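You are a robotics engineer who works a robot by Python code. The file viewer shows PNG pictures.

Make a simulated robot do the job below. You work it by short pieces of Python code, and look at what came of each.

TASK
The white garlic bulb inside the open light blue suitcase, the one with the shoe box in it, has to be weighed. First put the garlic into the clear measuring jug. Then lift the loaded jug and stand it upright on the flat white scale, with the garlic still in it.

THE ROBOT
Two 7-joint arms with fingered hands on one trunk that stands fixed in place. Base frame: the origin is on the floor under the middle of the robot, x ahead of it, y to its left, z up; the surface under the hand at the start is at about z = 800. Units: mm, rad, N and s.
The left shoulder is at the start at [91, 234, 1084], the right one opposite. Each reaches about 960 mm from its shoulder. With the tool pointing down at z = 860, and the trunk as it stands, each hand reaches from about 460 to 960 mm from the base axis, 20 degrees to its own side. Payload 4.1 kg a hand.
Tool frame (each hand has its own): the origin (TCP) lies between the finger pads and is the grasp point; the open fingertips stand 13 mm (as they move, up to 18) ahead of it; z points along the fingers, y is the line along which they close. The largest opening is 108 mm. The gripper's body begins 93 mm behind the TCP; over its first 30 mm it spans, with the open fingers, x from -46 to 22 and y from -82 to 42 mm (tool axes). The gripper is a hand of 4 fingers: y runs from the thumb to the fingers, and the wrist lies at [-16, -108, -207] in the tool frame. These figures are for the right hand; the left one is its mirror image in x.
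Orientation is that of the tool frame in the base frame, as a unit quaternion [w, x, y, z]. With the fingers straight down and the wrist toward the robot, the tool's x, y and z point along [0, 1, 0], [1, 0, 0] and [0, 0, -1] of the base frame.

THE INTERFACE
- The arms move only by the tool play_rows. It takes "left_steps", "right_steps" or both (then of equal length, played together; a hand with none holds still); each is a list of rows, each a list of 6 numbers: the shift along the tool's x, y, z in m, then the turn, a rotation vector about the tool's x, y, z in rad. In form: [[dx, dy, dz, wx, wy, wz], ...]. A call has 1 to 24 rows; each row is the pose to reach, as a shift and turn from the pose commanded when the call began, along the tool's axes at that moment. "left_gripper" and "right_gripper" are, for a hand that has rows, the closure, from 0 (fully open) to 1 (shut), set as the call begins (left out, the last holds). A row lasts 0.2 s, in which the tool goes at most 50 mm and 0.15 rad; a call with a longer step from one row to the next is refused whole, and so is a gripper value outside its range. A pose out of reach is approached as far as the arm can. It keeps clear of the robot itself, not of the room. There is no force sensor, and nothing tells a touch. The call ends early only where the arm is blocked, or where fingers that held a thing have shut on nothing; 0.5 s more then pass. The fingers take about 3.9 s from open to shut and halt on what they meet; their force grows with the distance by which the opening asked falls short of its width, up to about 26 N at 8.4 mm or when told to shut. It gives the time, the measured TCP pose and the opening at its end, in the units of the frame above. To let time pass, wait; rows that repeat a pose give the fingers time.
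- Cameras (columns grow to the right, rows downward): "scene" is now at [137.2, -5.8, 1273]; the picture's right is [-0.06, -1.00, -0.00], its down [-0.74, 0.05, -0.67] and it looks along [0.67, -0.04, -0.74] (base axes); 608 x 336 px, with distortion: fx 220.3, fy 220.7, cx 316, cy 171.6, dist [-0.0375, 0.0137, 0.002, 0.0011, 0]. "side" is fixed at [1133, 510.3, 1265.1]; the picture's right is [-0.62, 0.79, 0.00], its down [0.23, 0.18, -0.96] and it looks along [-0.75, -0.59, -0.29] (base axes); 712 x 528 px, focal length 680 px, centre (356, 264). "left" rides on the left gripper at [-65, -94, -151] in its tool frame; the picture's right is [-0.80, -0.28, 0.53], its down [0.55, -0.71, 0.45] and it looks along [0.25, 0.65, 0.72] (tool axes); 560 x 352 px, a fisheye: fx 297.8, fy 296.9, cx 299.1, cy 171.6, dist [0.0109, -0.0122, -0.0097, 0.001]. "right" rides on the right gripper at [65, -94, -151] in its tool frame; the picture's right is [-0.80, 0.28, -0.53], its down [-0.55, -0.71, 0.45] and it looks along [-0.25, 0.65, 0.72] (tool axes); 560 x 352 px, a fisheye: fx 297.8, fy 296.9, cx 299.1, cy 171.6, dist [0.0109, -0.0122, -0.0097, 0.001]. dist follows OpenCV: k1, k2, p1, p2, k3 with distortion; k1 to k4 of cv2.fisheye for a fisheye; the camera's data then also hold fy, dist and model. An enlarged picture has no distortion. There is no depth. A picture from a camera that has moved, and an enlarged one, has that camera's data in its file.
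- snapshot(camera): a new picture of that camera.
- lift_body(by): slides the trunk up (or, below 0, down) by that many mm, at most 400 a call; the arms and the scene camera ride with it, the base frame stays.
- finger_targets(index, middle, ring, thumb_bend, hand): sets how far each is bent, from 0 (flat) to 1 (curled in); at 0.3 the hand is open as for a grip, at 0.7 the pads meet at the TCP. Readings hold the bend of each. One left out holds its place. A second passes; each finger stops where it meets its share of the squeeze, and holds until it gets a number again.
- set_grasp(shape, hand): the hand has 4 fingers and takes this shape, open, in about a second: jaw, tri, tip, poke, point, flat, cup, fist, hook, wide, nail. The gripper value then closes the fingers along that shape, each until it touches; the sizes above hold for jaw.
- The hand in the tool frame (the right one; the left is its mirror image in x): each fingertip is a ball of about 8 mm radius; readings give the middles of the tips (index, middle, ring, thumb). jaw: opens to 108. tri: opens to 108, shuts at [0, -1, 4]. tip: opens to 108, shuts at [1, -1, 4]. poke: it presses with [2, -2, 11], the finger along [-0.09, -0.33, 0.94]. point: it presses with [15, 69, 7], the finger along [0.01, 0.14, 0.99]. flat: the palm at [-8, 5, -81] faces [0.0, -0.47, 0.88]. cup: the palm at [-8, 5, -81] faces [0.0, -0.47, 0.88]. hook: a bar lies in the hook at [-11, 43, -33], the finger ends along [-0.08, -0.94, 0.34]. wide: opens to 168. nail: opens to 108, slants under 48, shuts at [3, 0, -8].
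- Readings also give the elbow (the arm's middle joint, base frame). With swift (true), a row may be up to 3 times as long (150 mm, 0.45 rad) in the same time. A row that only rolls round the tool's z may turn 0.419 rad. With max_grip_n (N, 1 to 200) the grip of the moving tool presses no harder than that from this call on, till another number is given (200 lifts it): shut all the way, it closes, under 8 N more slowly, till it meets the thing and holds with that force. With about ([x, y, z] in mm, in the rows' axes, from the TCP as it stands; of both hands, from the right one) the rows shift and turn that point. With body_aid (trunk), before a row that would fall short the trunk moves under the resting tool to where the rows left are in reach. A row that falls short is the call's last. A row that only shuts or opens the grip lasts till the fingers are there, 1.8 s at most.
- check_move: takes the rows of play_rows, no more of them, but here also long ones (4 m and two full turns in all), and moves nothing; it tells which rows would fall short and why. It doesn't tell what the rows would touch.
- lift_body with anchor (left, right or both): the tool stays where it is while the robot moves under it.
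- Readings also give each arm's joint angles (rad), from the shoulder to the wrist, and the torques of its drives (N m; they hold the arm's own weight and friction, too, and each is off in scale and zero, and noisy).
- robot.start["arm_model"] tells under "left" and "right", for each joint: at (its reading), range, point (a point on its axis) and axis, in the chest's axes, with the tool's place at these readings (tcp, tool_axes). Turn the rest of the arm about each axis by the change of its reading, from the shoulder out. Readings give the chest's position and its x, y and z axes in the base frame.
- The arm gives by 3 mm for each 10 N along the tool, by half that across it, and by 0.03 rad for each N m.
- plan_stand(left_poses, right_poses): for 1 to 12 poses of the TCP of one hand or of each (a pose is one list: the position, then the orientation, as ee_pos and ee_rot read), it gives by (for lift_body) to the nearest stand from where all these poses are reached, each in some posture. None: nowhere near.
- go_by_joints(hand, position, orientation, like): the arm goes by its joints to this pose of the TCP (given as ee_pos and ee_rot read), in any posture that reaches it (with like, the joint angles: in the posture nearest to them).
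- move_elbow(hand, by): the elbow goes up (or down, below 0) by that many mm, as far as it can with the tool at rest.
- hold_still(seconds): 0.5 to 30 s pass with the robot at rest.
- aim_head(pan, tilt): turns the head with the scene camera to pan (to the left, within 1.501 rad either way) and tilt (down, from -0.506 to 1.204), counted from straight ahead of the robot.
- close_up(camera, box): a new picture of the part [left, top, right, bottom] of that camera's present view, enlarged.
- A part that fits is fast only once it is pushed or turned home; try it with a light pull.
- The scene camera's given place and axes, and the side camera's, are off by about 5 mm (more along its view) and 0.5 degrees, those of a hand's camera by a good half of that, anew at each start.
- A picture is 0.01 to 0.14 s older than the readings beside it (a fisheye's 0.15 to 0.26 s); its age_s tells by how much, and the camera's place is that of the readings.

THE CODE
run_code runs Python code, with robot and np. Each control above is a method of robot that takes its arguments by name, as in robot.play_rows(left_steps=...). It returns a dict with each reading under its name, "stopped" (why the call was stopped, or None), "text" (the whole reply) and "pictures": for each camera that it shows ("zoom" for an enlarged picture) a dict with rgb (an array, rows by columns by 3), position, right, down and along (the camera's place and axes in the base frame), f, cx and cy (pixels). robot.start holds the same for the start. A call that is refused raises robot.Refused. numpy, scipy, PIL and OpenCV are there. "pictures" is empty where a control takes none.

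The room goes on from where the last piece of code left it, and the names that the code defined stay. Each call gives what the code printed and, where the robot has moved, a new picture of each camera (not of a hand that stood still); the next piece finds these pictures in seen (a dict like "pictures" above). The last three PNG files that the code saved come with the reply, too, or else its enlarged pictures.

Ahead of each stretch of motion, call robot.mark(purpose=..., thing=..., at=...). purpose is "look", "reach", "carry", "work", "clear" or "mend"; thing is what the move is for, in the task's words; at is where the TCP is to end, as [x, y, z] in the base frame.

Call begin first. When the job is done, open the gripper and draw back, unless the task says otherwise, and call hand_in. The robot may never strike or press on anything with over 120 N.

Request:
begin()

```text
The code runs in /workdir/runs/start0.
time_s: 0.0
left_ee_pos: [652.0, 172.7, 1141.9]
left_ee_rot: [-0.001, 0.706, 0.708, -0.001]
left_grip_width: 107.8
left_shape: jaw
left_bend: [0.3, 0.3, 0.3, 0.3]
left_fingertips: [[-8.7, 61.8, 4.8], [10.1, 61.8, 4.4], [28.2, 61.7, -0.2], [7.0, -61.2, 2.0]]
left_joint angles: [1.417, 0.827, -0.545, 1.892, 1.133, -2.0, 1.066]
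left_joint torques: [24.66, 5.47, 7.54, 1.64, -1.06, 0.18, 0.17]
left_elbow: [432.2, 408.2, 1114.4]
right_ee_pos: [598.4, -278.4, 1189.1]
right_ee_rot: [-0.001, 0.707, 0.707, -0.001]
right_grip_width: 108.0
right_shape: jaw
right_bend: [0.3, 0.3, 0.3, 0.3]
right_fingertips: [[8.5, 61.1, 4.2], [-10.1, 61.9, 4.0], [-27.7, 62.2, 0.5], [-6.8, -60.5, 2.6]]
right_joint angles: [1.457, 1.194, -0.541, 1.97, 1.429, -1.892, 1.005]
right_joint torques: [21.53, 3.91, 6.04, -2.22, -1.84, 0.49, 0.19]
right_elbow: [346.6, -508.8, 1171.8]
trunk travel left (down, up): [-573.0, 367.0]
chest position: [4.0, -0.8, 1065.9]
chest axes: [[1.0, -0.0002, -0.0044], [0.0002, 1.0, 0.0005], [0.0044, -0.0005, 1.0]]
head pan, tilt: [-0.063, 0.827]
at 0 s; pictures: scene, right, left, side
```

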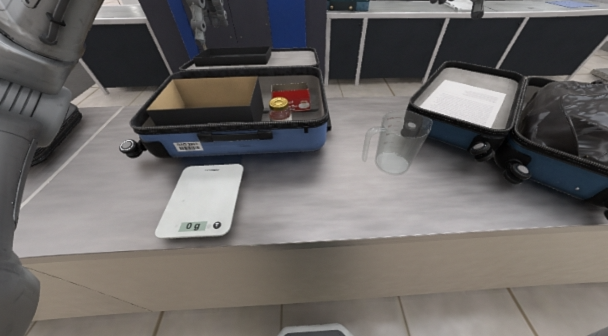

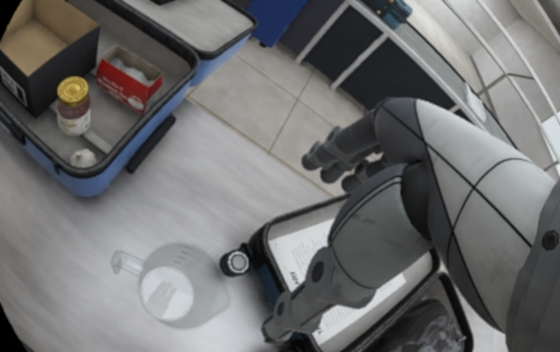

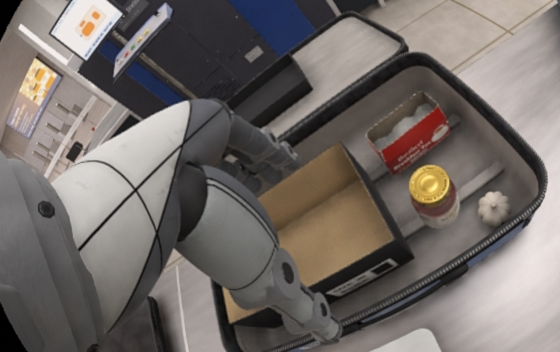

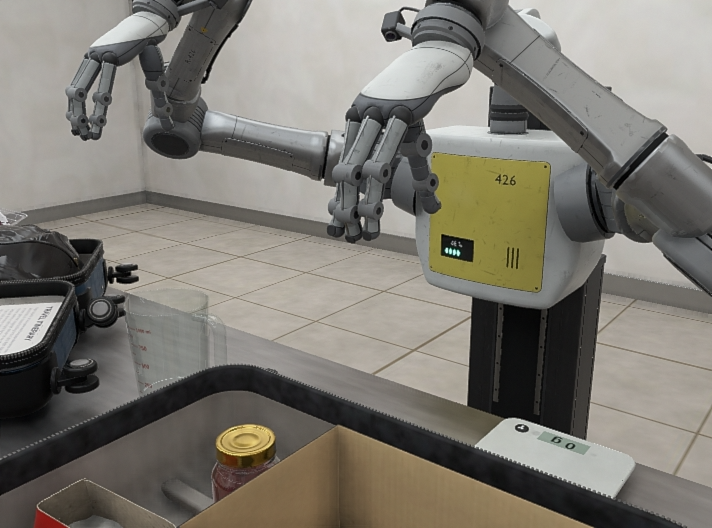

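```python
import numpy as np, cv2
from PIL import Image
S=robot.start
print(S.keys())
for k,p in S['pictures'].items():
    print(k,{a:(b if a!='rgb' else b.shape) for a,b in p.items()})
print(S['arm_model'])
z1=robot.close_up(camera='scene',box=[345,95,455,185])
z2=robot.close_up(camera='scene',box=[250,70,340,150])
z3=robot.close_up(camera='left',box=[390,130,560,270])
for z in (z1,z2,z3):
    print({a:(b if a!='rgb' else b.shape) for a,b in z['pictures']['zoom'].items()})
```

```text
dict_keys(['stopped', 'text', 'time_s', 'left_ee_pos', 'left_ee_rot', 'left_grip_width', 'left_shape', 'left_bend', 'left_fingertips', 'left_joint angles', 'left_joint torques', 'left_elbow', 'right_ee_pos', 'right_ee_rot', 'right_grip_width', 'right_shape', 'right_bend', 'right_fingertips', 'right_joint angles', 'right_joint torques', 'right_elbow', 'trunk travel left (down, up)', 'chest position', 'chest axes', 'head pan, tilt', 'pictures', 'arm_model'])
scene {'position': array([ 137.2,   -5.8, 1273. ]), 'right': array([-6.31e-02, -9.98e-01, -2.00e-04]), 'down': array([-0.737 ,  0.0467, -0.6743]), 'along': array([ 0.6729, -0.0424, -0.7385]), 'f': 220.3, 'cx': 316.0, 'cy': 171.6, 'fy': 220.7, 'dist': array([-0.0375,  0.0137,  0.002 ,  0.0011,  0.    ]), 'model': 'radial', 'age_s': 0.04, 'rgb': (336, 608, 3)}
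right {'position': array([ 504.4, -214.7, 1339.9]), 'right': array([ 0.2831, -0.7983,  0.5315]), 'down': array([-0.7069, -0.5483, -0.447 ]), 'along': array([ 0.6482, -0.2492, -0.7196]), 'f': 297.8, 'cx': 299.1, 'cy': 171.6, 'fy': 296.9, 'dist': array([ 0.0109, -0.0122, -0.0097,  0.001 ]), 'model': 'fisheye', 'age_s': 0.217, 'rgb': (352, 560, 3)}
left {'position': array([ 557.7,  109.1, 1293.5]), 'right': array([-0.2835, -0.7975, -0.5326]), 'down': array([-0.7054,  0.5497, -0.4476]), 'along': array([ 0.6496,  0.2488, -0.7184]), 'f': 297.8, 'cx': 299.1, 'cy': 171.6, 'fy': 296.9, 'dist': array([ 0.0109, -0.0122, -0.0097,  0.001 ]), 'model': 'fisheye', 'age_s': 0.185, 'rgb': (352, 560, 3)}
side {'position': array([1133. ,  510.3, 1265.1]), 'right': array([-0.6181,  0.7861,  0.    ]), 'down': array([ 0.225 ,  0.1769, -0.9582]), 'along': array([-0.7532, -0.5923, -0.2863]), 'f': 679.8, 'cx': 356.0, 'cy': 264.0, 'age_s': 0.035, 'rgb': (528, 712, 3)}
{'left': {'at': [1.41756, 0.82729, -0.54402, 1.89264, 1.13185, -2.00102, 1.06622], 'range': [[-1.15192, 2.96706], [-0.40143, 2.56563], [-2.56563, 2.56563], [0.03491, 2.51327], [-2.86234, 2.86234], [-2.00713, 2.00713], [-3.00197, 3.00197]], 'point': [[65.3, 166.2, 0.5], [86.7, 234.3, 18.2], [184.8, 294.0, 21.2], [425.8, 412.3, 48.4], [465.3, 337.2, 118.8], [532.0, 190.2, 287.9], [565.4, 190.2, 244.2]], 'axis': [[0.0013, -0.9555, -0.295], [0.1485, -0.2916, 0.945], [-0.854, -0.5197, -0.0262], [0.3499, -0.5363, -0.7681], [-0.0952, 0.7953, -0.5986], [-0.6949, -0.4837, -0.5321], [-0.6081, 0.0004, 0.7939]], 'slides': [False, False, False, False, False, False, False], 'tcp': [641.8, 173.9, 81.8], 'tool_axes': [[0.0001, 1.0, -0.0004], [1.0, 0.0, 0.0079], [0.0079, -0.0004, -1.0]]}, 'right': {'at': [1.45805, 1.19363, -0.54053, 1.97048, 1.42873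, -1.89264, 1.00566], 'range': [[-1.15192, 2.96706], [-0.40143, 2.56563], [-2.56563, 2.56563], [0.03491, 2.51327], [-2.86234, 2.86234], [-2.00713, 2.00713], [-3.00197, 3.00197]], 'point': [[65.3, -165.1, 0.7], [86.8, -233.0, 19.2], [158.3, -320.9, 38.3], [340.5, -508.8, 104.2], [386.9, -439.6, 176.4], [478.0, -294.6, 335.5], [511.5, -294.6, 291.8]], 'axis': [[-0.0013, -0.9552, 0.296], [-0.1084, -0.2941, -0.9496], [0.6219, -0.7653, 0.1661], [-0.6092, -0.3396, 0.7166], [0.2113, 0.8015, 0.5594], [0.6704, -0.5354, 0.5138], [0.608, -0.0007, -0.794]], 'slides': [False, False, False, False, False, False, False], 'tcp': [587.9, -278.6, 129.4], 'tool_axes': [[0.0002, 1.0, -0.0007], [1.0, -0.0002, 0.0077], [0.0077, -0.0007, -1.0]]}}
{'position': array([ 137.2,   -5.8, 1273. ]), 'right': array([-6.31e-02, -9.98e-01, -2.00e-04]), 'down': array([-0.737 ,  0.0467, -0.6743]), 'along': array([ 0.6729, -0.0424, -0.7385]), 'f': 802.2, 'cx': -5.9, 'cy': 283.9, 'age_s': 0.04, 'rgb': (333, 608, 3)}
{'position': array([ 137.2,   -5.8, 1273. ]), 'right': array([-6.31e-02, -9.98e-01, -2.00e-04]), 'down': array([-0.737 ,  0.0467, -0.6743]), 'along': array([ 0.6729, -0.0424, -0.7385]), 'f': 901.3, 'cx': 391.4, 'cy': 420.9, 'age_s': 0.04, 'rgb': (333, 608, 3)}
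{'position': array([ 557.7,  109.1, 1293.5]), 'right': array([-0.2835, -0.7975, -0.5326]), 'down': array([-0.7054,  0.5497, -0.4476]), 'along': array([ 0.6496,  0.2488, -0.7184]), 'f': 576.6, 'cx': -182.3, 'cy': 195.7, 'age_s': 0.185, 'rgb': (560, 560, 3)}
at 0 s; pictures: 002_zoom.png, 003_zoom.png, 004_zoom.png
```

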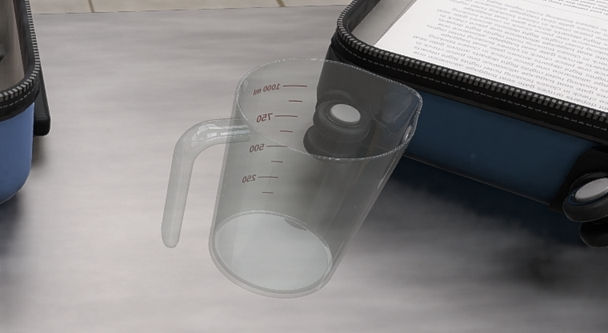

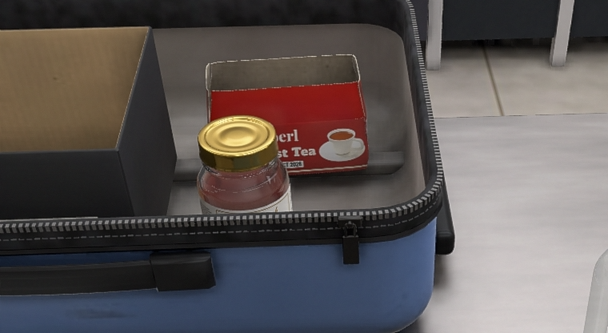

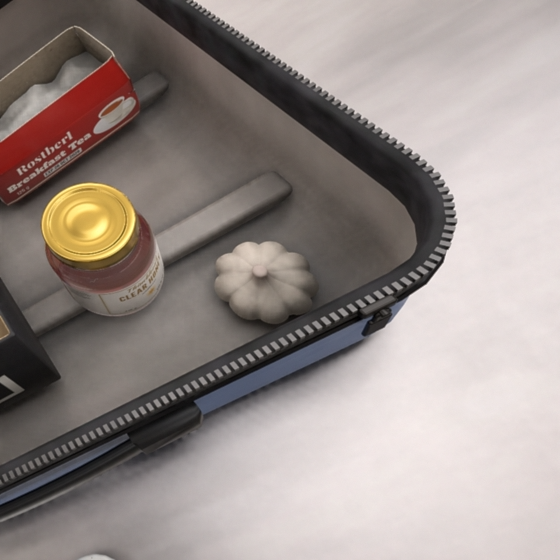

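```python
def ray(p,u,v):
    fx=p['f']; fy=p.get('fy',fx)
    K=np.array([[fx,0,p['cx']],[0,fy,p['cy']],[0,0,1.]])
    pt=np.array([[[u,v]]],float)
    m=p.get('model')
    if m=='fisheye': n=cv2.fisheye.undistortPoints(pt,K,np.array(p['dist'],float))[0,0]
    elif m=='radial': n=cv2.undistortPoints(pt,K,np.array(p['dist'],float))[0,0]
    else: n=np.array([(u-p['cx'])/fx,(v-p['cy'])/fy])
    d=n[0]*np.array(p['right'])+n[1]*np.array(p['down'])+np.array(p['along'])
    return np.array(p['position'],float), d/np.linalg.norm(d)
def onz(p,u,v,z):
    o,d=ray(p,u,v); return o+d*(z-o[2])/d[2]
def tri(*obs):
    A=np.zeros((3,3));b=np.zeros(3);R=[]
    for p,u,v in obs:
        o,d=ray(p,u,v);M=np.eye(3)-np.outer(d,d);A+=M;b+=M@o;R.append((o,M))
    x=np.linalg.solve(A,b)
    return x.round(1),[round(float(np.linalg.norm(M@(x-o))),1) for o,M in R]
def proj(p,X):
    X=np.atleast_2d(np.array(X,float))-p['position']
    c=np.stack([X@p['right'],X@p['down'],X@p['along']],1)
    fx=p['f']; fy=p.get('fy',fx)
    K=np.array([[fx,0,p['cx']],[0,fy,p['cy']],[0,0,1.]])
    m=p.get('model')
    if m=='fisheye': return cv2.fisheye.projectPoints(c.reshape(-1,1,3),np.zeros(3),np.zeros(3),K,np.array(p['dist'],float))[0].reshape(-1,2)
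    d=np.array(p['dist'],float) if m=='radial' else np.zeros(5)
    return cv2.projectPoints(c,np.zeros(3),np.zeros(3),K,d)[0].reshape(-1,2)
Z=lambda cam,box: robot.close_up(camera=cam,box=box)['pictures']['zoom']
zj_s=z1['pictures']['zoom']; zc_s=z2['pictures']['zoom']; zc_l=z3['pictures']['zoom']
zc_r=Z('right',[20,60,160,210])
zj_r=Z('right',[100,215,260,345])
zj_d=Z('side',[100,270,300,420])
```

```text
at 0 s; pictures: 005_zoom.png, 006_zoom.png, 007_zoom.png
```

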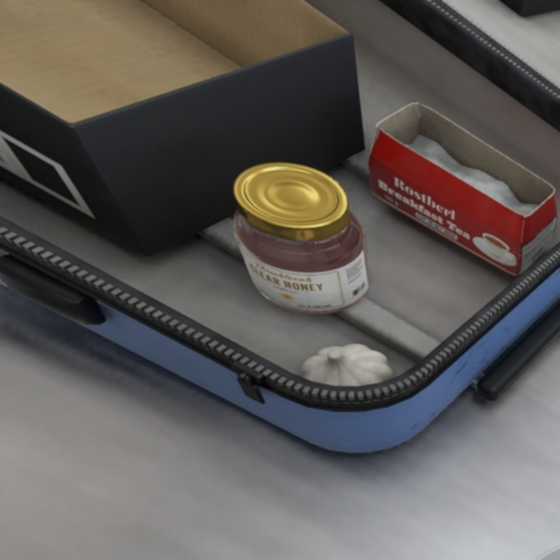

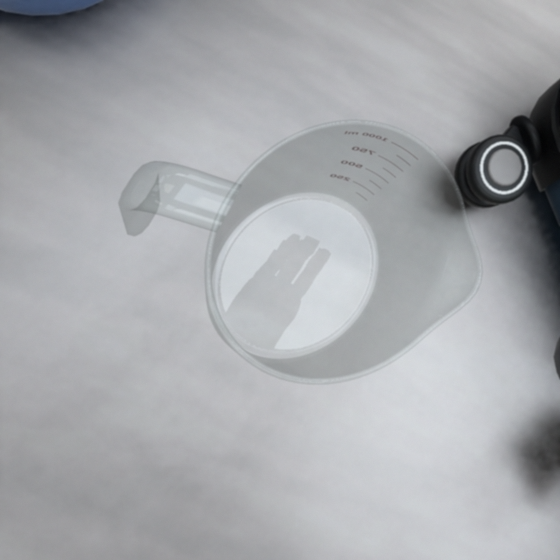

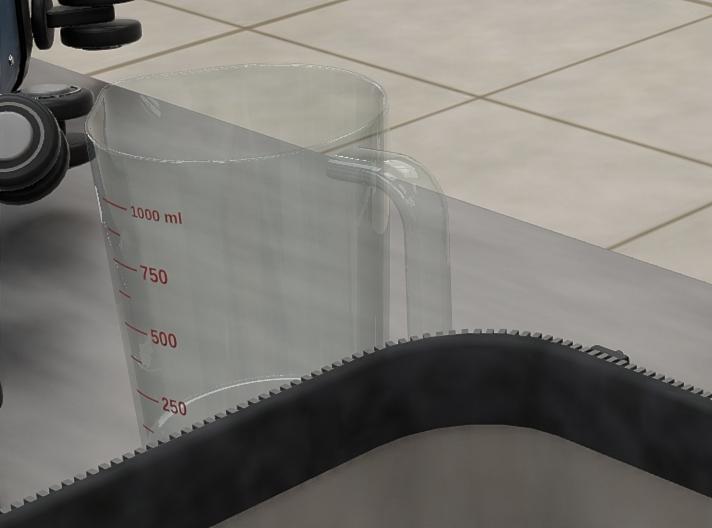

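```python
P=S['pictures']
print('garlic tip',tri((zc_l,260,271),(zc_r,335,352)))
print('lid',tri((zc_l,88,220),(zc_r,291,192),(zc_s,237,135),(P['side'],245,438)))
print('zip pull top',tri((zc_l,378,309),(zc_r,249,375),(zc_s,349,221)))
print('handle tip',tri((zj_s,170,245),(zj_r,133,233)))
print('spout',tri((zj_s,421,97),(zj_r,478,287)))
print('jug bottom c',tri((zj_s,271,254),(zj_r,296,276)))
print('1000 mark',tri((zj_s,283,86),(zj_r,390,142),(zj_d,126,209)))
zs_s=Z('scene',[140,150,260,250])
zs_d=Z('side',[460,400,650,510])
zc_d=Z('side',[0,340,360,528])
```

```text
garlic tip (array([685.9,   1.1, 855.9]), [2.6, 2.6])
lid (array([745.4,  70.9, 921.7]), [3.8, 1.4, 3.3, 2.4])
zip pull top (array([625.1,  -9.4, 927.3]), [3.3, 2.9, 2.8])
handle tip (array([ 561.3, -168.6,  841. ]), [1.9, 1.9])
spout (array([ 588.3, -330.9,  949.5]), [0.0, 0.0])
jug bottom c (array([ 579.1, -259.8,  808. ]), [0.8, 0.8])
1000 mark (array([ 643.9, -257.3,  919.3]), [4.5, 2.3, 3.3])
at 0 s; pictures: 008_zoom.png, 009_zoom.png, 010_zoom.png
```

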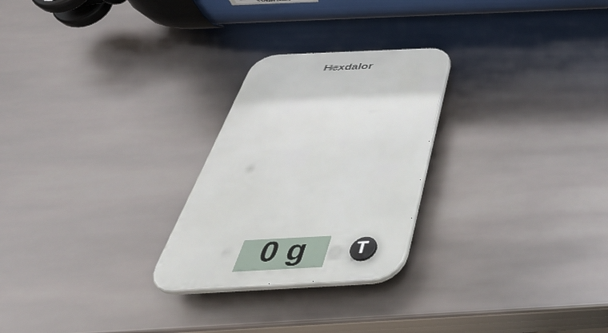

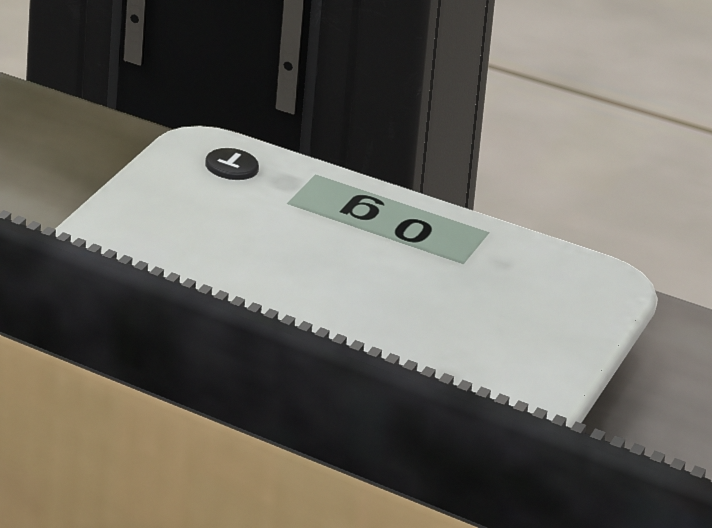

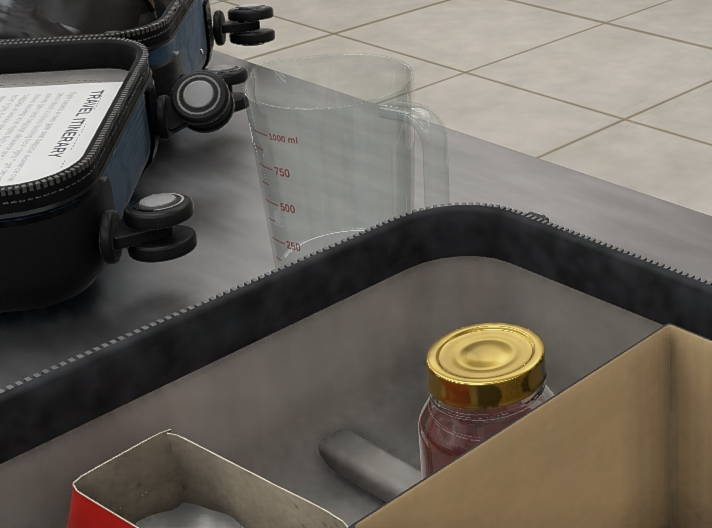

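```python
print('T',tri((zs_s,363,247),(zs_d,232,160)))
print('disp',tri((zs_s,331,236),(zs_d,287,204)),tri((zs_s,232,272),(zs_d,490,232)),tri((zs_s,322,266),(zs_d,316,175)))
for uv in [(255,55),(452,47),(402,283),(147,294)]: print('scale corner',onz(zs_s,*uv,822).round(0))
print('rim of jug')
for z in (940,945,950):
  for p,pts in ((zj_s,[(236,100),(250,73),(300,58),(350,65),(251,130),(300,152),(350,159),(400,148)]),(zj_r,[(206,270),(240,178),(300,133),(360,120),(420,142),(460,200),(320,384),(260,368),(215,315)]),(zj_d,[(85,130),(120,153),(200,162),(300,150),(388,100),(350,72),(280,63)])):
    X=np.array([onz(p,u,v,z) for u,v in pts])[:,:2]
    A=np.c_[2*X,np.ones(len(X))];s=np.linalg.lstsq(A,(X**2).sum(1),rcond=None)[0]
    r=np.sqrt(s[2]+s[0]**2+s[1]**2)
    print(z,s[:2].round(1),r.round(1),(np.linalg.norm(X-s[:2],axis=1)-r).round(1))
print('bottom')
for p,pts in ((zj_s,[(209,245),(225,277),(280,297),(320,287),(333,262),(300,222),(250,210)]),(zj_r,[(214,290),(240,225),(310,193),(365,215),(378,260),(345,325),(280,358)])):
    X=np.array([onz(p,u,v,804) for u,v in pts])[:,:2]
    A=np.c_[2*X,np.ones(len(X))];s=np.linalg.lstsq(A,(X**2).sum(1),rcond=None)[0]
    r=np.sqrt(s[2]+s[0]**2+s[1]**2)
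    print(s[:2].round(1),r.round(1),(np.linalg.norm(X-s[:2],axis=1)-r).round(1))
print('suitcase zipper (left cam)')
for uv in [(0,475),(200,380),(350,310),(420,275),(450,215),(420,160),(300,75),(195,5)]: print(onz(zc_l,*uv,930).round(0))
print('inner edge')
for uv in [(0,462),(200,367),(300,318),(390,277),(418,240),(400,205),(300,135),(150,10)]: print(onz(zc_l,*uv,928).round(0),onz(zc_l,*uv,905).round(0))
print('right cam zipper')
for uv in [(0,232),(130,305),(300,390),(360,397),(420,378),(555,255)]: print(onz(zc_r,*uv,930).round(0))
print('scene zipper')
for uv in [(0,226),(200,222),(400,212),(438,185),(425,90),(410,10)]: print(onz(zc_s,*uv,930).round(0))
print('side zipper')
for uv in [(0,392),(300,260),(420,207),(480,204),(700,282)]: print(onz(zc_d,*uv,930).round(0))
print('garlic outline')
for uv in [(214,285),(222,256),(262,241),(300,253),(317,282),(305,312),(270,324),(235,315)]: print(onz(zc_l,*uv,833).round(0))
print('rail end',tri((zc_l,282,180),(zc_d,330,440)))
print('shoe box corners',tri((zc_r,74,124),(zc_s,117,151),(zc_d,668,325)),tri((zc_r,147,254),(zc_l,61,379)),tri((zc_r,353,35),(zc_s,151,27)))
print('tea',tri((zc_l,114,54),(zc_r,526,218),(zc_s,358,82)),tri((zc_l,140,108),(zc_r,517,276),(zc_s,368,168)))
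```

```text
T (array([400.2, 204. , 820.8]), [2.1, 2.1])
disp (array([411.6, 229.2, 818.9]), [2.4, 2.4]) (array([387.4, 288.1, 819.6]), [2.8, 2.8]) (array([388.4, 229.1, 818.9]), [2.3, 2.3])
scale corner [593. 344. 822.]
scale corner [592. 175. 822.]
scale corner [370. 173. 822.]
scale corner [373. 340. 822.]
rim of jug
940 [ 596.  -267.3] 60.9 [-0.4 -1.8  0.1  0.9  2.8 -0.7 -1.3  0.3]
940 [ 583.  -262.1] 60.0 [-0.1 -0.  -0.2  0.7 -0.1 -0.4  0.5 -0.  -0.3]
940 [ 587.2 -259.5] 58.4 [ 0.1 -0.   0.  -0.3  0.5 -0.4  0. ]
945 [ 589.1 -263.3] 60.0 [-0.4 -1.7  0.1  0.9  2.7 -0.7 -1.3  0.3]
945 [ 582.  -261.5] 59.2 [-0.1 -0.  -0.2  0.7 -0.1 -0.4  0.5 -0.  -0.3]
945 [ 595.6 -247.6] 57.5 [ 0.1 -0.   0.  -0.3  0.5 -0.4  0. ]
950 [ 582.2 -259.4] 59.1 [-0.4 -1.7  0.1  0.9  2.7 -0.7 -1.2  0.3]
950 [ 581.  -260.9] 58.5 [-0.1 -0.  -0.2  0.7 -0.1 -0.4  0.5 -0.  -0.3]
950 [ 604.  -235.8] 56.6 [ 0.1 -0.   0.  -0.3  0.5 -0.4  0. ]
bottom
[ 586.  -260.8] 50.0 [-1.1  0.8 -0.1 -0.1  0.3 -0.7  0.9]
[ 583.6 -261.2] 47.3 [-0.2 -0.2 -0.6  1.2  0.1 -1.9  1.5]
suitcase zipper (left cam)
[630. 196. 930.]
[628.  78. 930.]
[627.   3. 930.]
[627. -29. 930.]
[645. -58. 930.]
[673. -71. 930.]
[748. -72. 930.]
[834. -71. 930.]
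inner edge
[636. 193. 928.] [641. 198. 905.]
[634.  74. 928.] [639.  71. 905.]
[634.  22. 928.] [639.  16. 905.]
[633. -21. 928.] [637. -29. 905.]
[642. -42. 928.] [647. -51. 905.]
[660. -49. 928.] [666. -59. 905.]
[717. -47. 928.] [727. -57. 905.]
[854. -52. 928.] [872. -62. 905.]
right cam zipper
[630. 115. 930.]
[628.  52. 930.]
[630. -37. 930.]
[643. -62. 930.]
[673. -77. 930.]
[822. -75. 930.]
scene zipper
[635. 215. 930.]
[631.  87. 930.]
[634. -43. 930.]
[664. -71. 930.]
[795. -73. 930.]
[939. -73. 930.]
side zipper
[915. -59. 930.]
[757. -60. 930.]
[674. -61. 930.]
[649. -36. 930.]
[644. 123. 930.]
garlic outline
[696.  24. 833.]
[710.   7. 833.]
[706. -19. 833.]
[688. -29. 833.]
[668. -24. 833.]
[656.  -6. 833.]
[658.  14. 833.]
[673.  26. 833.]
rail end (array([745.1, -64.6, 810.7]), [0.1, 0.1])
shoe box corners (array([700.2, 147.9, 940.6]), [1.1, 1.6, 1.0]) (array([693.4, 146.4, 823.8]), [3.3, 3.3]) (array([884.3, 143.7, 944.4]), [1.1, 1.1])
tea (array([860.3, -23.9, 902.3]), [2.2, 1.9, 2.3]) (array([854. , -30. , 825.6]), [0.9, 0.6, 0.6])
at 0 s; pictures: none, as the robot has not moved
```

```python
zh_l=Z('side',[280,60,500,260])
zh_r=Z('side',[40,0,220,150])
zh_c=Z('left',[130,80,380,352])
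```

```text
at 0 s; pictures: 011_zoom.png, 012_zoom.png, 013_zoom.png
```

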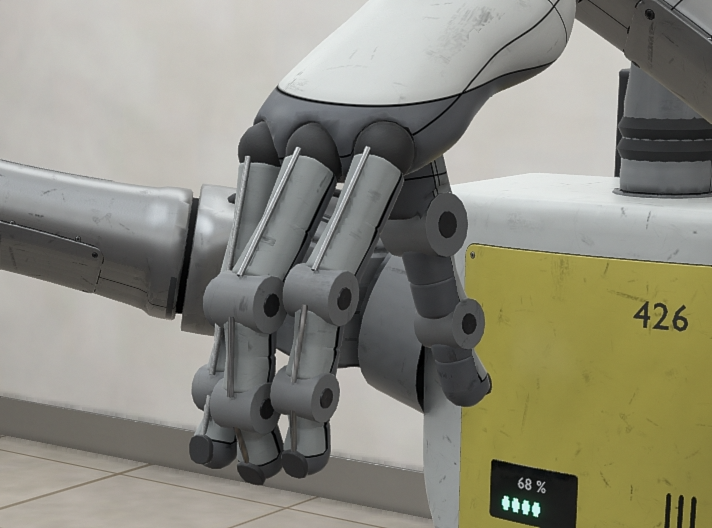

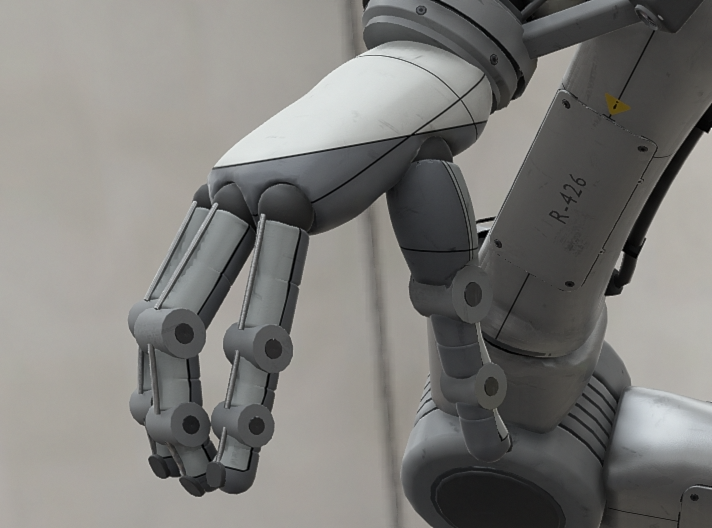

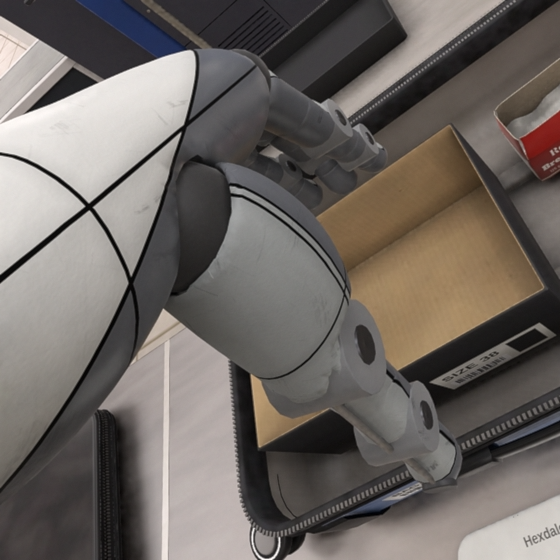

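```python
from scipy.spatial.transform import Rotation as Rot, Slerp
def q2R(q): return Rot.from_quat([q[1],q[2],q[3],q[0]]).as_matrix()
def R2q(R):
    q=Rot.from_matrix(R).as_quat(); return [float(q[3]),float(q[0]),float(q[1]),float(q[2])]
def tool_cam(p,pos,R,mirror=False):
    c=dict(p); M=np.diag([-1,1,1.]) if mirror else np.eye(3)
    c['position']=M@R.T@(np.array(p['position'])-pos)
    for k in('right','down','along'): c[k]=M@R.T@np.array(p[k])
    return c
pl,Rl=np.array(S['left_ee_pos']),q2R(S['left_ee_rot']); pr,Rr=np.array(S['right_ee_pos']),q2R(S['right_ee_rot'])
# everything in right-hand tool coords
cA=tool_cam(zh_l,pl,Rl,True); cB=tool_cam(zh_r,pr,Rr); cC=tool_cam(zh_c,pl,Rl,True)
tips=np.array(S['right_fingertips'])
for c in (cA,cB,cC): print(proj(c,tips).round(0))
def onx(p,u,v,x):
    o,d=ray(p,u,v); return (o+d*(x-o[0])/d[0]).round(0)
```

```text
[[226. 431.]
 [272. 439.]
 [318. 437.]
 [475. 370.]]
[[240. 453.]
 [209. 450.]
 [180. 437.]
 [497. 423.]]
[[373. 153.]
 [341. 173.]
 [309. 190.]
 [436. 442.]]
at 0 s; pictures: none, as the robot has not moved
```

```python
def over(p,pts,name,rad=None,col=(255,0,0),lines=None):
    im=np.ascontiguousarray(p['rgb'].copy())
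    if pts is not None and len(pts):
      uv=proj(p,pts)
      for i,(u,v) in enumerate(uv):
        if abs(u)<5000 and abs(v)<5000: cv2.circle(im,(int(round(u)),int(round(v))),1,col,-1)
    if name: Image.fromarray(im).save(name)
    return im
def ballring(p,c,r,n=24):
    d=np.array(c)-p['position']; d/=np.linalg.norm(d); a=np.cross(d,[0.1,0.2,1]);a/=np.linalg.norm(a);b=np.cross(d,a)
    t=np.linspace(0,2*np.pi,n,endpoint=False)
    return np.vstack([c,np.array(c)+r*(np.outer(np.cos(t),a)+np.outer(np.sin(t),b))])
tl=pl+np.array(S['left_fingertips'])@Rl.T; tr=pr+np.array(S['right_fingertips'])@Rr.T
a=Z('left',[295,292,355,352]);b=Z('left',[245,130,315,200]);c=Z('right',[245,292,305,352]);d=Z('right',[295,130,365,200])
ims=[over(p,np.vstack([ballring(p,x,8) for x in t]),None) for p,t in((a,tl),(b,tl),(c,tr),(d,tr))]
Image.fromarray(np.vstack([np.hstack(ims[:2]),np.hstack(ims[2:])])).save('tips.png')
ztips=(a,b,c,d)
print([p['f'] for p in ztips]); print([proj(p,t).round(0) for p,t in((a,tl),(b,tl),(c,tr),(d,tr))])
```

```text
[2034.8, 2089.0, 2041.4, 2089.0]
[array([[  31., -959.],
       [-101., -868.],
       [-247., -799.],
       [ 295.,  274.]]), array([[ 373.,  238.],
       [ 237.,  331.],
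       [  87.,  403.],
       [ 643., 1504.]]), array([[ 521., -965.],
       [ 654., -879.],
       [ 792., -810.],
       [ 257.,  265.]]), array([[ 109.,  235.],
       [ 245.,  324.],
       [ 386.,  394.],
       [-161., 1494.]])]
at 0 s; pictures: tips.png
```

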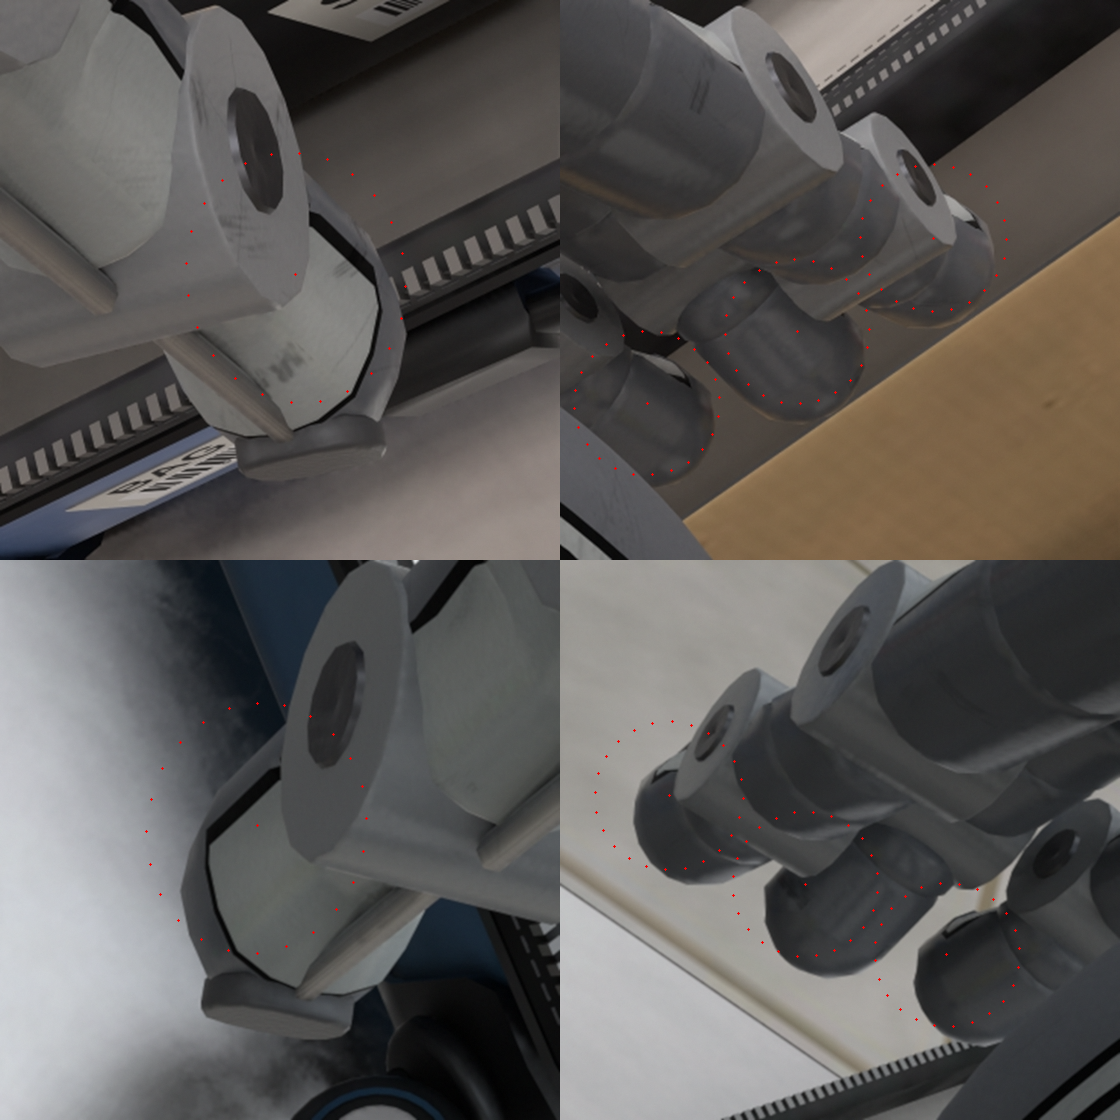

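```python
from scipy.optimize import least_squares
names={'scene':0,'side':1,'left':2,'right':3}
def adj(p,x):
    c=dict(p); R=np.stack([p['right'],p['down'],p['along']],1)
    R2=R@Rot.from_rotvec(x[3:6]).as_matrix()
    c['position']=np.array(p['position'])+R@x[:3]; c['right'],c['down'],c['along']=R2.T
    return c
s_,d_,l_,r_='scene','side','left','right'
feat={
'garlic':[(l_,zc_l,260,271),(r_,zc_r,335,352)],
'lid':[(l_,zc_l,88,220),(r_,zc_r,291,192),(s_,zc_s,237,135),(d_,zc_d,486,350)],
'zip':[(l_,zc_l,378,309),(r_,zc_r,249,375),(s_,zc_s,349,221)],
'htip':[(s_,zj_s,170,245),(r_,zj_r,133,233)],
'm1000':[(s_,zj_s,283,86),(r_,zj_r,390,142),(d_,zj_d,126,209)],
'm750':[(s_,zj_s,274,116),(r_,zj_r,378,155),(d_,zj_d,137,270)],
'm250':[(s_,zj_s,260,177),(r_,zj_r,355,180),(d_,zj_d,159,402)],
'T':[(s_,zs_s,363,247),(d_,zs_d,232,160)],
'd1':[(s_,zs_s,331,236),(d_,zs_d,287,204)],'d2':[(s_,zs_s,232,272),(d_,zs_d,490,232)],'d3':[(s_,zs_s,322,266),(d_,zs_d,316,175)],
'b1':[(r_,zc_r,74,124),(s_,zc_s,117,151),(d_,zc_d,668,325)],
'b2':[(r_,zc_r,147,254),(l_,zc_l,61,379)],
'b3':[(r_,zc_r,353,35),(s_,zc_s,151,27),(l_,zh_c,451,123)],
't1':[(l_,zc_l,114,54),(r_,zc_r,526,218),(s_,zc_s,358,82),(d_,zc_d,168,431)],
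't2':[(l_,zc_l,140,108),(r_,zc_r,517,276),(s_,zc_s,368,168)],
}
known=[(d_,zh_l,218,448,tl[0]),(d_,zh_l,263,457,tl[1]),(d_,zh_l,309,455,tl[2]),(d_,zh_l,465,385,tl[3]),(d_,zh_r,236,473,tr[0]),(d_,zh_r,489,441,tr[3]),
(l_,ztips[0],290,310,tl[3]),(l_,ztips[1],362,255,tl[0]),(l_,ztips[1],233,350,tl[1]),(l_,ztips[1],82,415,tl[2]),
(r_,ztips[2],295,308,tr[3]),(r_,ztips[3],145,254,tr[0]),(r_,ztips[3],277,345,tr[1]),(r_,ztips[3],427,414,tr[2])]
keys=list(feat)
X0=np.array([tri(*[(p,u,v) for _,p,u,v in feat[k]])[0] for k in keys])
def res(x):
    C=x[:24].reshape(4,6);X=x[24:].reshape(-1,3);r=[]
    for k,Xk in zip(keys,X):
        for n,p,u,v in feat[k]:
            o,d=ray(adj(p,C[names[n]]),u,v); r+=list(np.cross(Xk-o,d)/1.0)
    for n,p,u,v,Xk in known:
        o,d=ray(adj(p,C[names[n]]),u,v); r+=list(np.cross(Xk-o,d)/2.0)
    for i,(a,b) in enumerate([(4,.006),(4,.006),(2.2,.004),(2.2,.004)]):
        r+=list(C[i,:3]/(a*np.array([1,1,1.5])))+list(C[i,3:]/b)
    return np.array(r)
sol=least_squares(res,np.r_[np.zeros(24),X0.ravel()],x_scale=np.r_[np.tile([1,1,1,.002,.002,.002],4),np.ones(X0.size)],loss='soft_l1')
CAL=sol.x[:24].reshape(4,6);print(CAL.round(4),sol.cost)
for k,X in zip(keys,sol.x[24:].reshape(-1,3)): print(k,X.round(1),tri(*[(adj(p,CAL[names[n]]),u,v) for n,p,u,v in feat[k]])[1])
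cal=lambda p,n: adj(p,CAL[names[n]])
def circ(X):
    X=np.array(X)[:,:2];A=np.c_[2*X,np.ones(len(X))];s=np.linalg.lstsq(A,(X**2).sum(1),rcond=None)[0]
    return s[:2].round(1),np.sqrt(s[2]+s[0]**2+s[1]**2).round(1)
for z in (944,947,950):
  print(z,[circ([onz(cal(p,n),u,v,z) for u,v in pts]) for n,p,pts in ((s_,zj_s,[(236,100),(250,73),(300,58),(350,65),(300,152),(350,159),(400,148)]),(r_,zj_r,[(206,270),(240,178),(300,133),(360,120),(420,142),(460,200),(320,384),(260,368),(215,315)]),(d_,zj_d,[(85,130),(120,153),(200,162),(300,150),(388,100),(350,72),(280,63)]))])
for z in (925,930):
  print(z)
  for n,p,pts in ((l_,zc_l,[(0,475),(200,380),(350,310),(420,275),(450,215),(420,160),(300,75),(195,5)]),(r_,zc_r,[(0,232),(130,305),(300,390),(360,397),(420,378),(555,255)]),(s_,zc_s,[(0,226),(200,222),(400,212),(438,185),(425,90),(410,10)]),(d_,zc_d,[(0,392),(300,260),(420,207),(480,204),(700,282)])):
    print(n,[onz(cal(p,n),u,v,z)[:2].round(0).tolist() for u,v in pts])
print('garlic',circ([onz(cal(zc_l,l_),*uv,833) for uv in [(214,285),(222,256),(262,241),(300,253),(317,282),(305,312),(270,324),(235,315)]]))
cA=tool_cam(cal(zh_l,d_),pl,Rl,True); cB=tool_cam(cal(zh_r,d_),pr,Rr); cC=tool_cam(cal(zh_c,l_),pl,Rl,True)
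print('thumb MCP cap+',tri((cB,473,294),(cC,364,345)),'IP cap+',tri((cB,491,386),(cC,427,415)))
print('index PIP cap+',tri((cB,274,348),(cC,341,117)),'DIP',tri((cB,257,425),(cC,367,138)))
print('mid PIP cap',onx(cB,184,334,0),'DIP',onx(cB,191,425,-1))
print('ring PIP cap-',onx(cA,344,299,-46),'DIP',onx(cA,326,399,-41),'mid cap-',onx(cA,271,306,-22),onx(cA,267,407,-20))
print('MCP idx',tri((cA,262,148),(cB,286,209)),'mid',tri((cA,312,150),(cB,235,208)),'ring',tri((cA,384,149),(cB,216,208)))
print('thumb caps-',onx(cA,447,224,-14),onx(cA,469,323,-16))
print('thumb base',tri((cB,432,160),(cC,185,225)))
```

```text
[[ 1.0600e-01  3.5032e+00  2.1194e+00  3.0000e-04 -2.2000e-03 -1.1000e-03]
 [ 8.2140e-01 -3.4243e+00 -5.1844e+00  3.1000e-03  3.5000e-03  1.6000e-03]
 [ 7.0040e-01 -1.5290e+00  3.1116e+00 -3.0000e-04 -8.0000e-04  2.6000e-03]
 [-3.1490e+00 -1.7002e+00  8.6230e-01  6.0000e-04 -1.7000e-03 -5.8000e-03]] 15.930586367647544
garlic [685.5   2.5 857. ] [0.6, 0.6]
lid [742.3  71.4 923.1] [0.5, 1.2, 0.7, 0.4]
zip [625.5  -7.8 924. ] [1.1, 1.6, 1.3]
htip [ 560.7 -166.5  837.6] [1.3, 1.3]
m1000 [ 640.7 -254.5  922.4] [0.3, 0.8, 0.6]
m750 [ 639.1 -254.3  896.3] [0.2, 0.2, 0.2]
m250 [ 635.3 -255.7  838. ] [0.7, 0.8, 0.8]
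T [394.4 204.  823.2] [0.0, 0.0]
d1 [405.9 229.3 821. ] [0.3, 0.3]
d2 [382.  288.5 821.2] [0.0, 0.0]
d3 [382.8 229.3 821.1] [0.0, 0.0]
b1 [694.9 147.4 941.6] [0.6, 0.7, 0.2]
b2 [692.7 146.7 824.9] [0.8, 0.8]
b3 [880.4 146.  942.4] [0.4, 0.5, 0.7]
t1 [858.9 -21.7 900.9] [0.8, 0.9, 0.5, 0.5]
t2 [852.7 -27.8 824.1] [1.9, 1.1, 1.2]
944 [(array([ 584.8, -260.7]), np.float64(59.2)), (array([ 582.2, -258.8]), np.float64(59.1)), (array([ 579.8, -263.8]), np.float64(59.4))]
947 [(array([ 580.7, -258.4]), np.float64(58.7)), (array([ 581.7, -258.4]), np.float64(58.7)), (array([ 584.9, -256.7]), np.float64(58.8))]
950 [(array([ 576.5, -256. ]), np.float64(58.1)), (array([ 581.1, -258. ]), np.float64(58.2)), (array([ 590.1, -249.5]), np.float64(58.3))]
925
left [[633.0, 197.0], [632.0, 78.0], [630.0, 3.0], [631.0, -30.0], [648.0, -60.0], [677.0, -72.0], [752.0, -73.0], [838.0, -72.0]]
right [[629.0, 120.0], [627.0, 56.0], [630.0, -33.0], [644.0, -58.0], [673.0, -73.0], [823.0, -70.0]]
scene [[635.0, 217.0], [632.0, 89.0], [635.0, -41.0], [665.0, -69.0], [796.0, -72.0], [941.0, -71.0]]
side [[907.0, -75.0], [743.0, -76.0], [657.0, -77.0], [632.0, -52.0], [627.0, 114.0]]
930
left [[632.0, 195.0], [631.0, 78.0], [629.0, 4.0], [630.0, -28.0], [647.0, -57.0], [675.0, -70.0], [749.0, -71.0], [834.0, -70.0]]
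right [[628.0, 116.0], [626.0, 53.0], [629.0, -35.0], [642.0, -60.0], [671.0, -74.0], [819.0, -72.0]]
scene [[628.0, 214.0], [624.0, 87.0], [627.0, -41.0], [657.0, -68.0], [787.0, -71.0], [929.0, -70.0]]
side [[911.0, -67.0], [749.0, -68.0], [664.0, -69.0], [639.0, -44.0], [634.0, 119.0]]
garlic (array([685.1,  -0. ]), np.float64(28.3))
thumb MCP cap+ (array([ 10.6, -45.8, -54.5]), [0.4, 0.4]) IP cap+ (array([  4. , -55.7, -19.5]), [0.5, 0.5])
index PIP cap+ (array([ 17.9,  45.5, -38.3]), [0.6, 0.6]) DIP (array([ 15.7,  54.4, -12.7]), [0.0, 0.0])
mid PIP cap [ -0.  69. -44.] DIP [ -1.  70. -13.]
ring PIP cap- [-46.  70. -49.] DIP [-41.  72. -20.] mid cap- [-22.  73. -45.] [-20.  73. -15.]
MCP idx (array([ 12.9,  32.4, -85.9]), [0.3, 0.3]) mid (array([-10.4,  37.6, -86.5]), [0.5, 0.5]) ring (array([-32.5,  31.5, -86.9]), [0.9, 0.9])
thumb caps- [-14. -34. -58.] [-16. -47. -23.]
thumb base (array([   9.6,  -32.6, -102.9]), [0.1, 0.1])
at 0 s; pictures: none, as the robot has not moved
```

```python
def axdist(p,u,v,c):
    o,d=ray(p,u,v); t=((np.array(c)-o[:2])@d[:2])/(d[:2]@d[:2]); x=o+t*d
    return round(float(np.linalg.norm(x[:2]-c)),1),round(float(x[2]))
J=np.array([742.3,71.4])
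print([axdist(cal(zc_s,s_),*uv,J) for uv in[(196,180),(291,180),(198,138),(277,135)]])
print([axdist(cal(zc_d,d_),*uv,J) for uv in[(419,425),(427,358),(545,345)]])
print([axdist(cal(zc_r,r_),*uv,J) for uv in[(234,225),(366,245),(367,285),(252,280)]])
# lower inner edge of the black rim: intersect the planes from left and side cameras
for z in (890,895,900,905):
    print(z,'left',[onz(cal(zc_l,l_),*uv,z)[:2].round(0).tolist() for uv in[(400,205),(300,135),(150,10)]],'side',[onz(cal(zc_d,d_),*uv,z)[:2].round(0).tolist() for uv in[(0,463),(200,370),(400,273),(540,277),(660,323)]])
for z in (905,915,925): print(z,[onz(cal(zc_l,l_),*uv,z)[:2].round(0).tolist() for uv in[(0,457),(200,362),(300,316),(385,276)]])
# floor height by the jar's base
for z in (805,810,815,820): print(z,[round(float(np.linalg.norm(onz(cal(zc_r,r_),*uv,z)[:2]-J)),1) for uv in[(290,310),(320,314),(350,305)]],[round(float(np.linalg.norm(onz(cal(zc_l,l_),*uv,z)[:2]-J)),1) for uv in[(115,317),(140,309),(90,312)]])
zg=Z('left',[465,180,525,240]); zg2=Z('right',[62,138,104,180])
```

```text
[(34.7, 890), (36.5, 882), (27.8, 924), (29.4, 920)]
[(34.4, 886), (28.4, 922), (28.5, 923)]
[(33.8, 894), (35.3, 872), (32.5, 817), (35.4, 831)]
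890 left [[672.0, -65.0], [735.0, -62.0], [885.0, -68.0]] side [[912.0, -75.0], [810.0, -73.0], [677.0, -75.0], [629.0, -6.0], [626.0, 85.0]]
895 left [[671.0, -62.0], [733.0, -60.0], [881.0, -65.0]] side [[915.0, -67.0], [815.0, -66.0], [683.0, -67.0], [636.0, 1.0], [633.0, 90.0]]
900 left [[669.0, -60.0], [731.0, -58.0], [877.0, -63.0]] side [[918.0, -60.0], [819.0, -58.0], [689.0, -60.0], [642.0, 8.0], [640.0, 96.0]]
905 left [[668.0, -58.0], [728.0, -55.0], [873.0, -61.0]] side [[921.0, -52.0], [823.0, -50.0], [695.0, -52.0], [649.0, 15.0], [646.0, 102.0]]
905 [[646.0, 196.0], [643.0, 70.0], [642.0, 16.0], [641.0, -27.0]]
915 [[644.0, 194.0], [641.0, 71.0], [640.0, 18.0], [639.0, -23.0]]
925 [[641.0, 192.0], [639.0, 72.0], [638.0, 21.0], [637.0, -20.0]]
805 [24.8, 21.3, 23.1] [28.7, 26.7, 32.0]
810 [26.8, 24.6, 25.2] [30.2, 28.3, 32.7]
815 [29.1, 27.8, 27.5] [31.6, 29.9, 33.5]
820 [31.6, 31.1, 30.0] [33.1, 31.5, 34.3]
at 0 s; pictures: 018_zoom.png, 019_zoom.png
```

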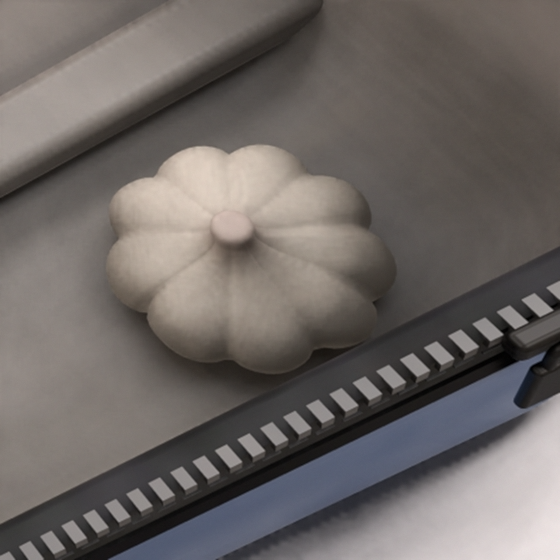

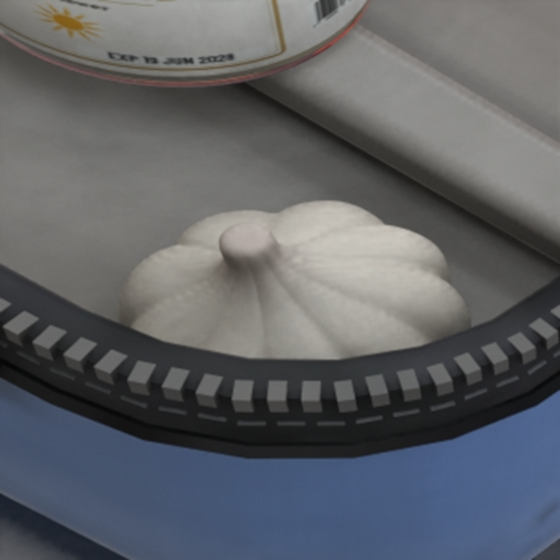

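```python
print(tri((cal(zg,l_),231,227),(cal(zg2,r_),247,240)))
ol=[(cal(zg,l_),uv) for uv in[(109,210),(125,183),(190,146),(270,145),(355,185),(396,265),(370,335),(275,373),(185,355),(112,290)]]+[(cal(zg2,r_),uv) for uv in[(120,305),(140,262),(215,215),(330,200),(425,237),(468,310)]]
def er(x):
    r=[]
    for p,uv in ol:
        o,d=ray(p,*uv); s=np.array([x[3],x[3],x[4]]); o2=(o-x[:3])/s; d2=d/s; d2/=np.linalg.norm(d2)
        r.append((np.linalg.norm(np.cross(o2,d2))-1)*28)
    return r+[(x[4]-19)/3]
e=least_squares(er,[685,1,830,28,19]);print(e.x.round(1),np.round(e.fun,1))
G=np.array([685.3,1.3,831.])
def rotx(p,c,a):
    p=np.array(p,float)-c; return c+np.array([p[0],p[1]*np.cos(a)-p[2]*np.sin(a),p[1]*np.sin(a)+p[2]*np.cos(a)])
def hand(w,shape='tri',left=True):
    F={'i':([(12,31,-86),(9,46,-38),(8,54,-13),(9,61,4)],[12.5,13,12,9]),
       'm':([(-10,36,-86),(-10,67,-44),(-10,68,-14),(-10,62,4)],[12.5,13.5,12,9]),
       'r':([(-32,31,-87),(-36,64,-48),(-32,67,-19),(-28,62,0)],[12.5,14,12,9]),
       't':([(5,-32,-103),(2,-37,-78),(-1,-41,-56),(-6,-52,-21),(-7,-61,2)],[16,17,15,13,9])}
    out=[];lab=[]
    for k,(J_,r) in F.items():
        J_=np.array(J_,float);c=J_[0]
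        if (shape=='tri' and k=='r') or (shape=='tip' and k in 'mr'):
            J_=np.array([c,[c[0],10,-41],[c[0],-16,-54],[c[0],-12,-73]])
        else:
            ty=(w/2+8)*(-1 if k=='t' else 1); v=J_[-1]-c; L=np.hypot(v[1],v[2])
            a=np.arcsin(v[1]/L)-np.arcsin((ty-c[1])/L); J_=np.array([rotx(p,c,a) for p in J_])
        for i in range(len(J_)):
            out.append([*J_[i],r[i]]);lab.append(k+str(i))
            if i<len(J_)-1:
                for t in(.33,.66): out.append([*(J_[i]*(1-t)+J_[i+1]*t),min(r[i],r[i+1])-1.5]);lab.append(k+str(i)+'+')
    for s in np.linspace(0,1,7):
        for t in np.linspace(0,1,4):
            out.append([(8*(1-t)-33*t),25-85*s,-104-45*s,15]);lab.append('palm')
    out.append([65,-94,-151,25]);lab.append('cam'); out.append([-16,-85,-170,40]);lab.append('wrist'); out.append([-16,-108,-207,45]);lab.append('wrist')
    out=np.array(out)
    if left: out[:,0]*=-1
    return out,lab
def Rhand(phi,lean=0,tilt=0):
    # phi: heading of tool y (deg, ccw from base x); lean about tool y; tilt about tool x
    a=np.radians(phi); y=np.array([np.cos(a),np.sin(a),0]); z=np.array([0,0,-1.]); R=np.stack([np.cross(y,z),y,z],1)
    return R@Rot.from_rotvec([np.radians(tilt),0,0]).as_matrix()@Rot.from_rotvec([0,np.radians(lean),0]).as_matrix()
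def clear(H,pos,R):
    X=pos+H[:,:3]@R.T; r=H[:,3]
    q=np.c_[668-X[:,0],-33-X[:,1]]; din=28-(np.linalg.norm(np.maximum(q,0),axis=1)+np.minimum(q.max(1),0))
    dz=X[:,2]-928
    wall=np.where(dz>0,np.hypot(np.maximum(din,0),dz),din)-r
    rr=np.linalg.norm(X[:,:2]-J,axis=1)
    def cyl(R_,top): 
        a=rr-R_;b=X[:,2]-top; return np.where(b>0,np.hypot(np.maximum(a,0),b),a)-r
    jar=np.minimum(cyl(35,897),cyl(29,924))
    return wall,jar
for shape in('jaw','tri','tip'):
    H,lab=hand(70,shape);out=[]
    for phi in range(-100,-25,5):
        for lean in range(-20,11,5):
            for tilt in range(-15,16,5):
                R=Rhand(phi,lean,tilt);pos=G-R[:,2]*7
                w,j=clear(H,pos,R); out.append((round(min(w.min(),j.min()-4),1),phi,lean,tilt,round(w.min(),1),lab[w.argmin()],round(j.min(),1),lab[j.argmin()]))
    out.sort(reverse=True);print(shape);[print('  ',*o) for o in out[:6]];[print(' t0',*o) for o in [o for o in out if o[3]==0][:3]]
```

```text
(array([685.4,   2.5, 855.2]), [0.2, 0.2])
[687.9  -2.9 822.3  28.5  19.2] [ 0.2  0.7  0.8  0.5  0.2 -0.2  0.3  0.3 -0.1  0.1 -0.3 -0.1 -0.7 -0.1
 -0.4 -1.6  0.1]
jaw
   12.1 -45 -10 15 12.1 t4 16.3 palm
   11.5 -45 -5 10 11.5 t4 22.3 palm
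   11.4 -50 -5 0 11.4 t1 18.0 palm
   11.1 -45 -5 5 11.1 t4 18.7 palm
   10.9 -50 -10 10 10.9 m1 16.1 palm
   10.7 -50 -5 5 10.7 m1 21.7 palm
 t0 11.4 -50 -5 0 11.4 t1 18.0 palm
 t0 9.5 -55 -5 0 9.5 m1 20.2 palm
 t0 8.9 -45 -5 0 8.9 t1 16.1 palm
tri
   7.5 -40 0 10 8.6 t4 11.5 r2
   7.4 -40 0 5 7.7 t1 11.4 r1
   7.0 -45 0 10 8.3 i0 11.0 r2
   6.9 -45 0 5 9.0 t1 10.9 r2
   6.6 -35 0 15 6.6 t4 11.2 r1
   6.1 -50 0 5 8.1 m1 10.1 r2
 t0 5.7 -50 0 0 5.7 t1 9.7 r2
 t0 4.6 -55 0 0 7.2 m1 8.6 r2
 t0 3.8 -60 0 0 3.8 m1 7.9 r2
tip
   9.7 -85 5 0 9.7 i3 13.9 r2
   9.0 -80 5 0 9.4 i3 13.0 r2
   9.0 -90 5 0 10.3 i3 13.0 t4
   8.5 -75 5 0 9.5 i3 12.5 r2
   8.3 -90 0 0 10.3 i3 12.3 t3
   8.2 -80 0 5 8.2 m0 13.6 r2
 t0 9.7 -85 5 0 9.7 i3 13.9 r2
 t0 9.0 -80 5 0 9.4 i3 13.0 r2
 t0 9.0 -90 5 0 10.3 i3 13.0 t4
at 0 s; pictures: none, as the robot has not moved
```

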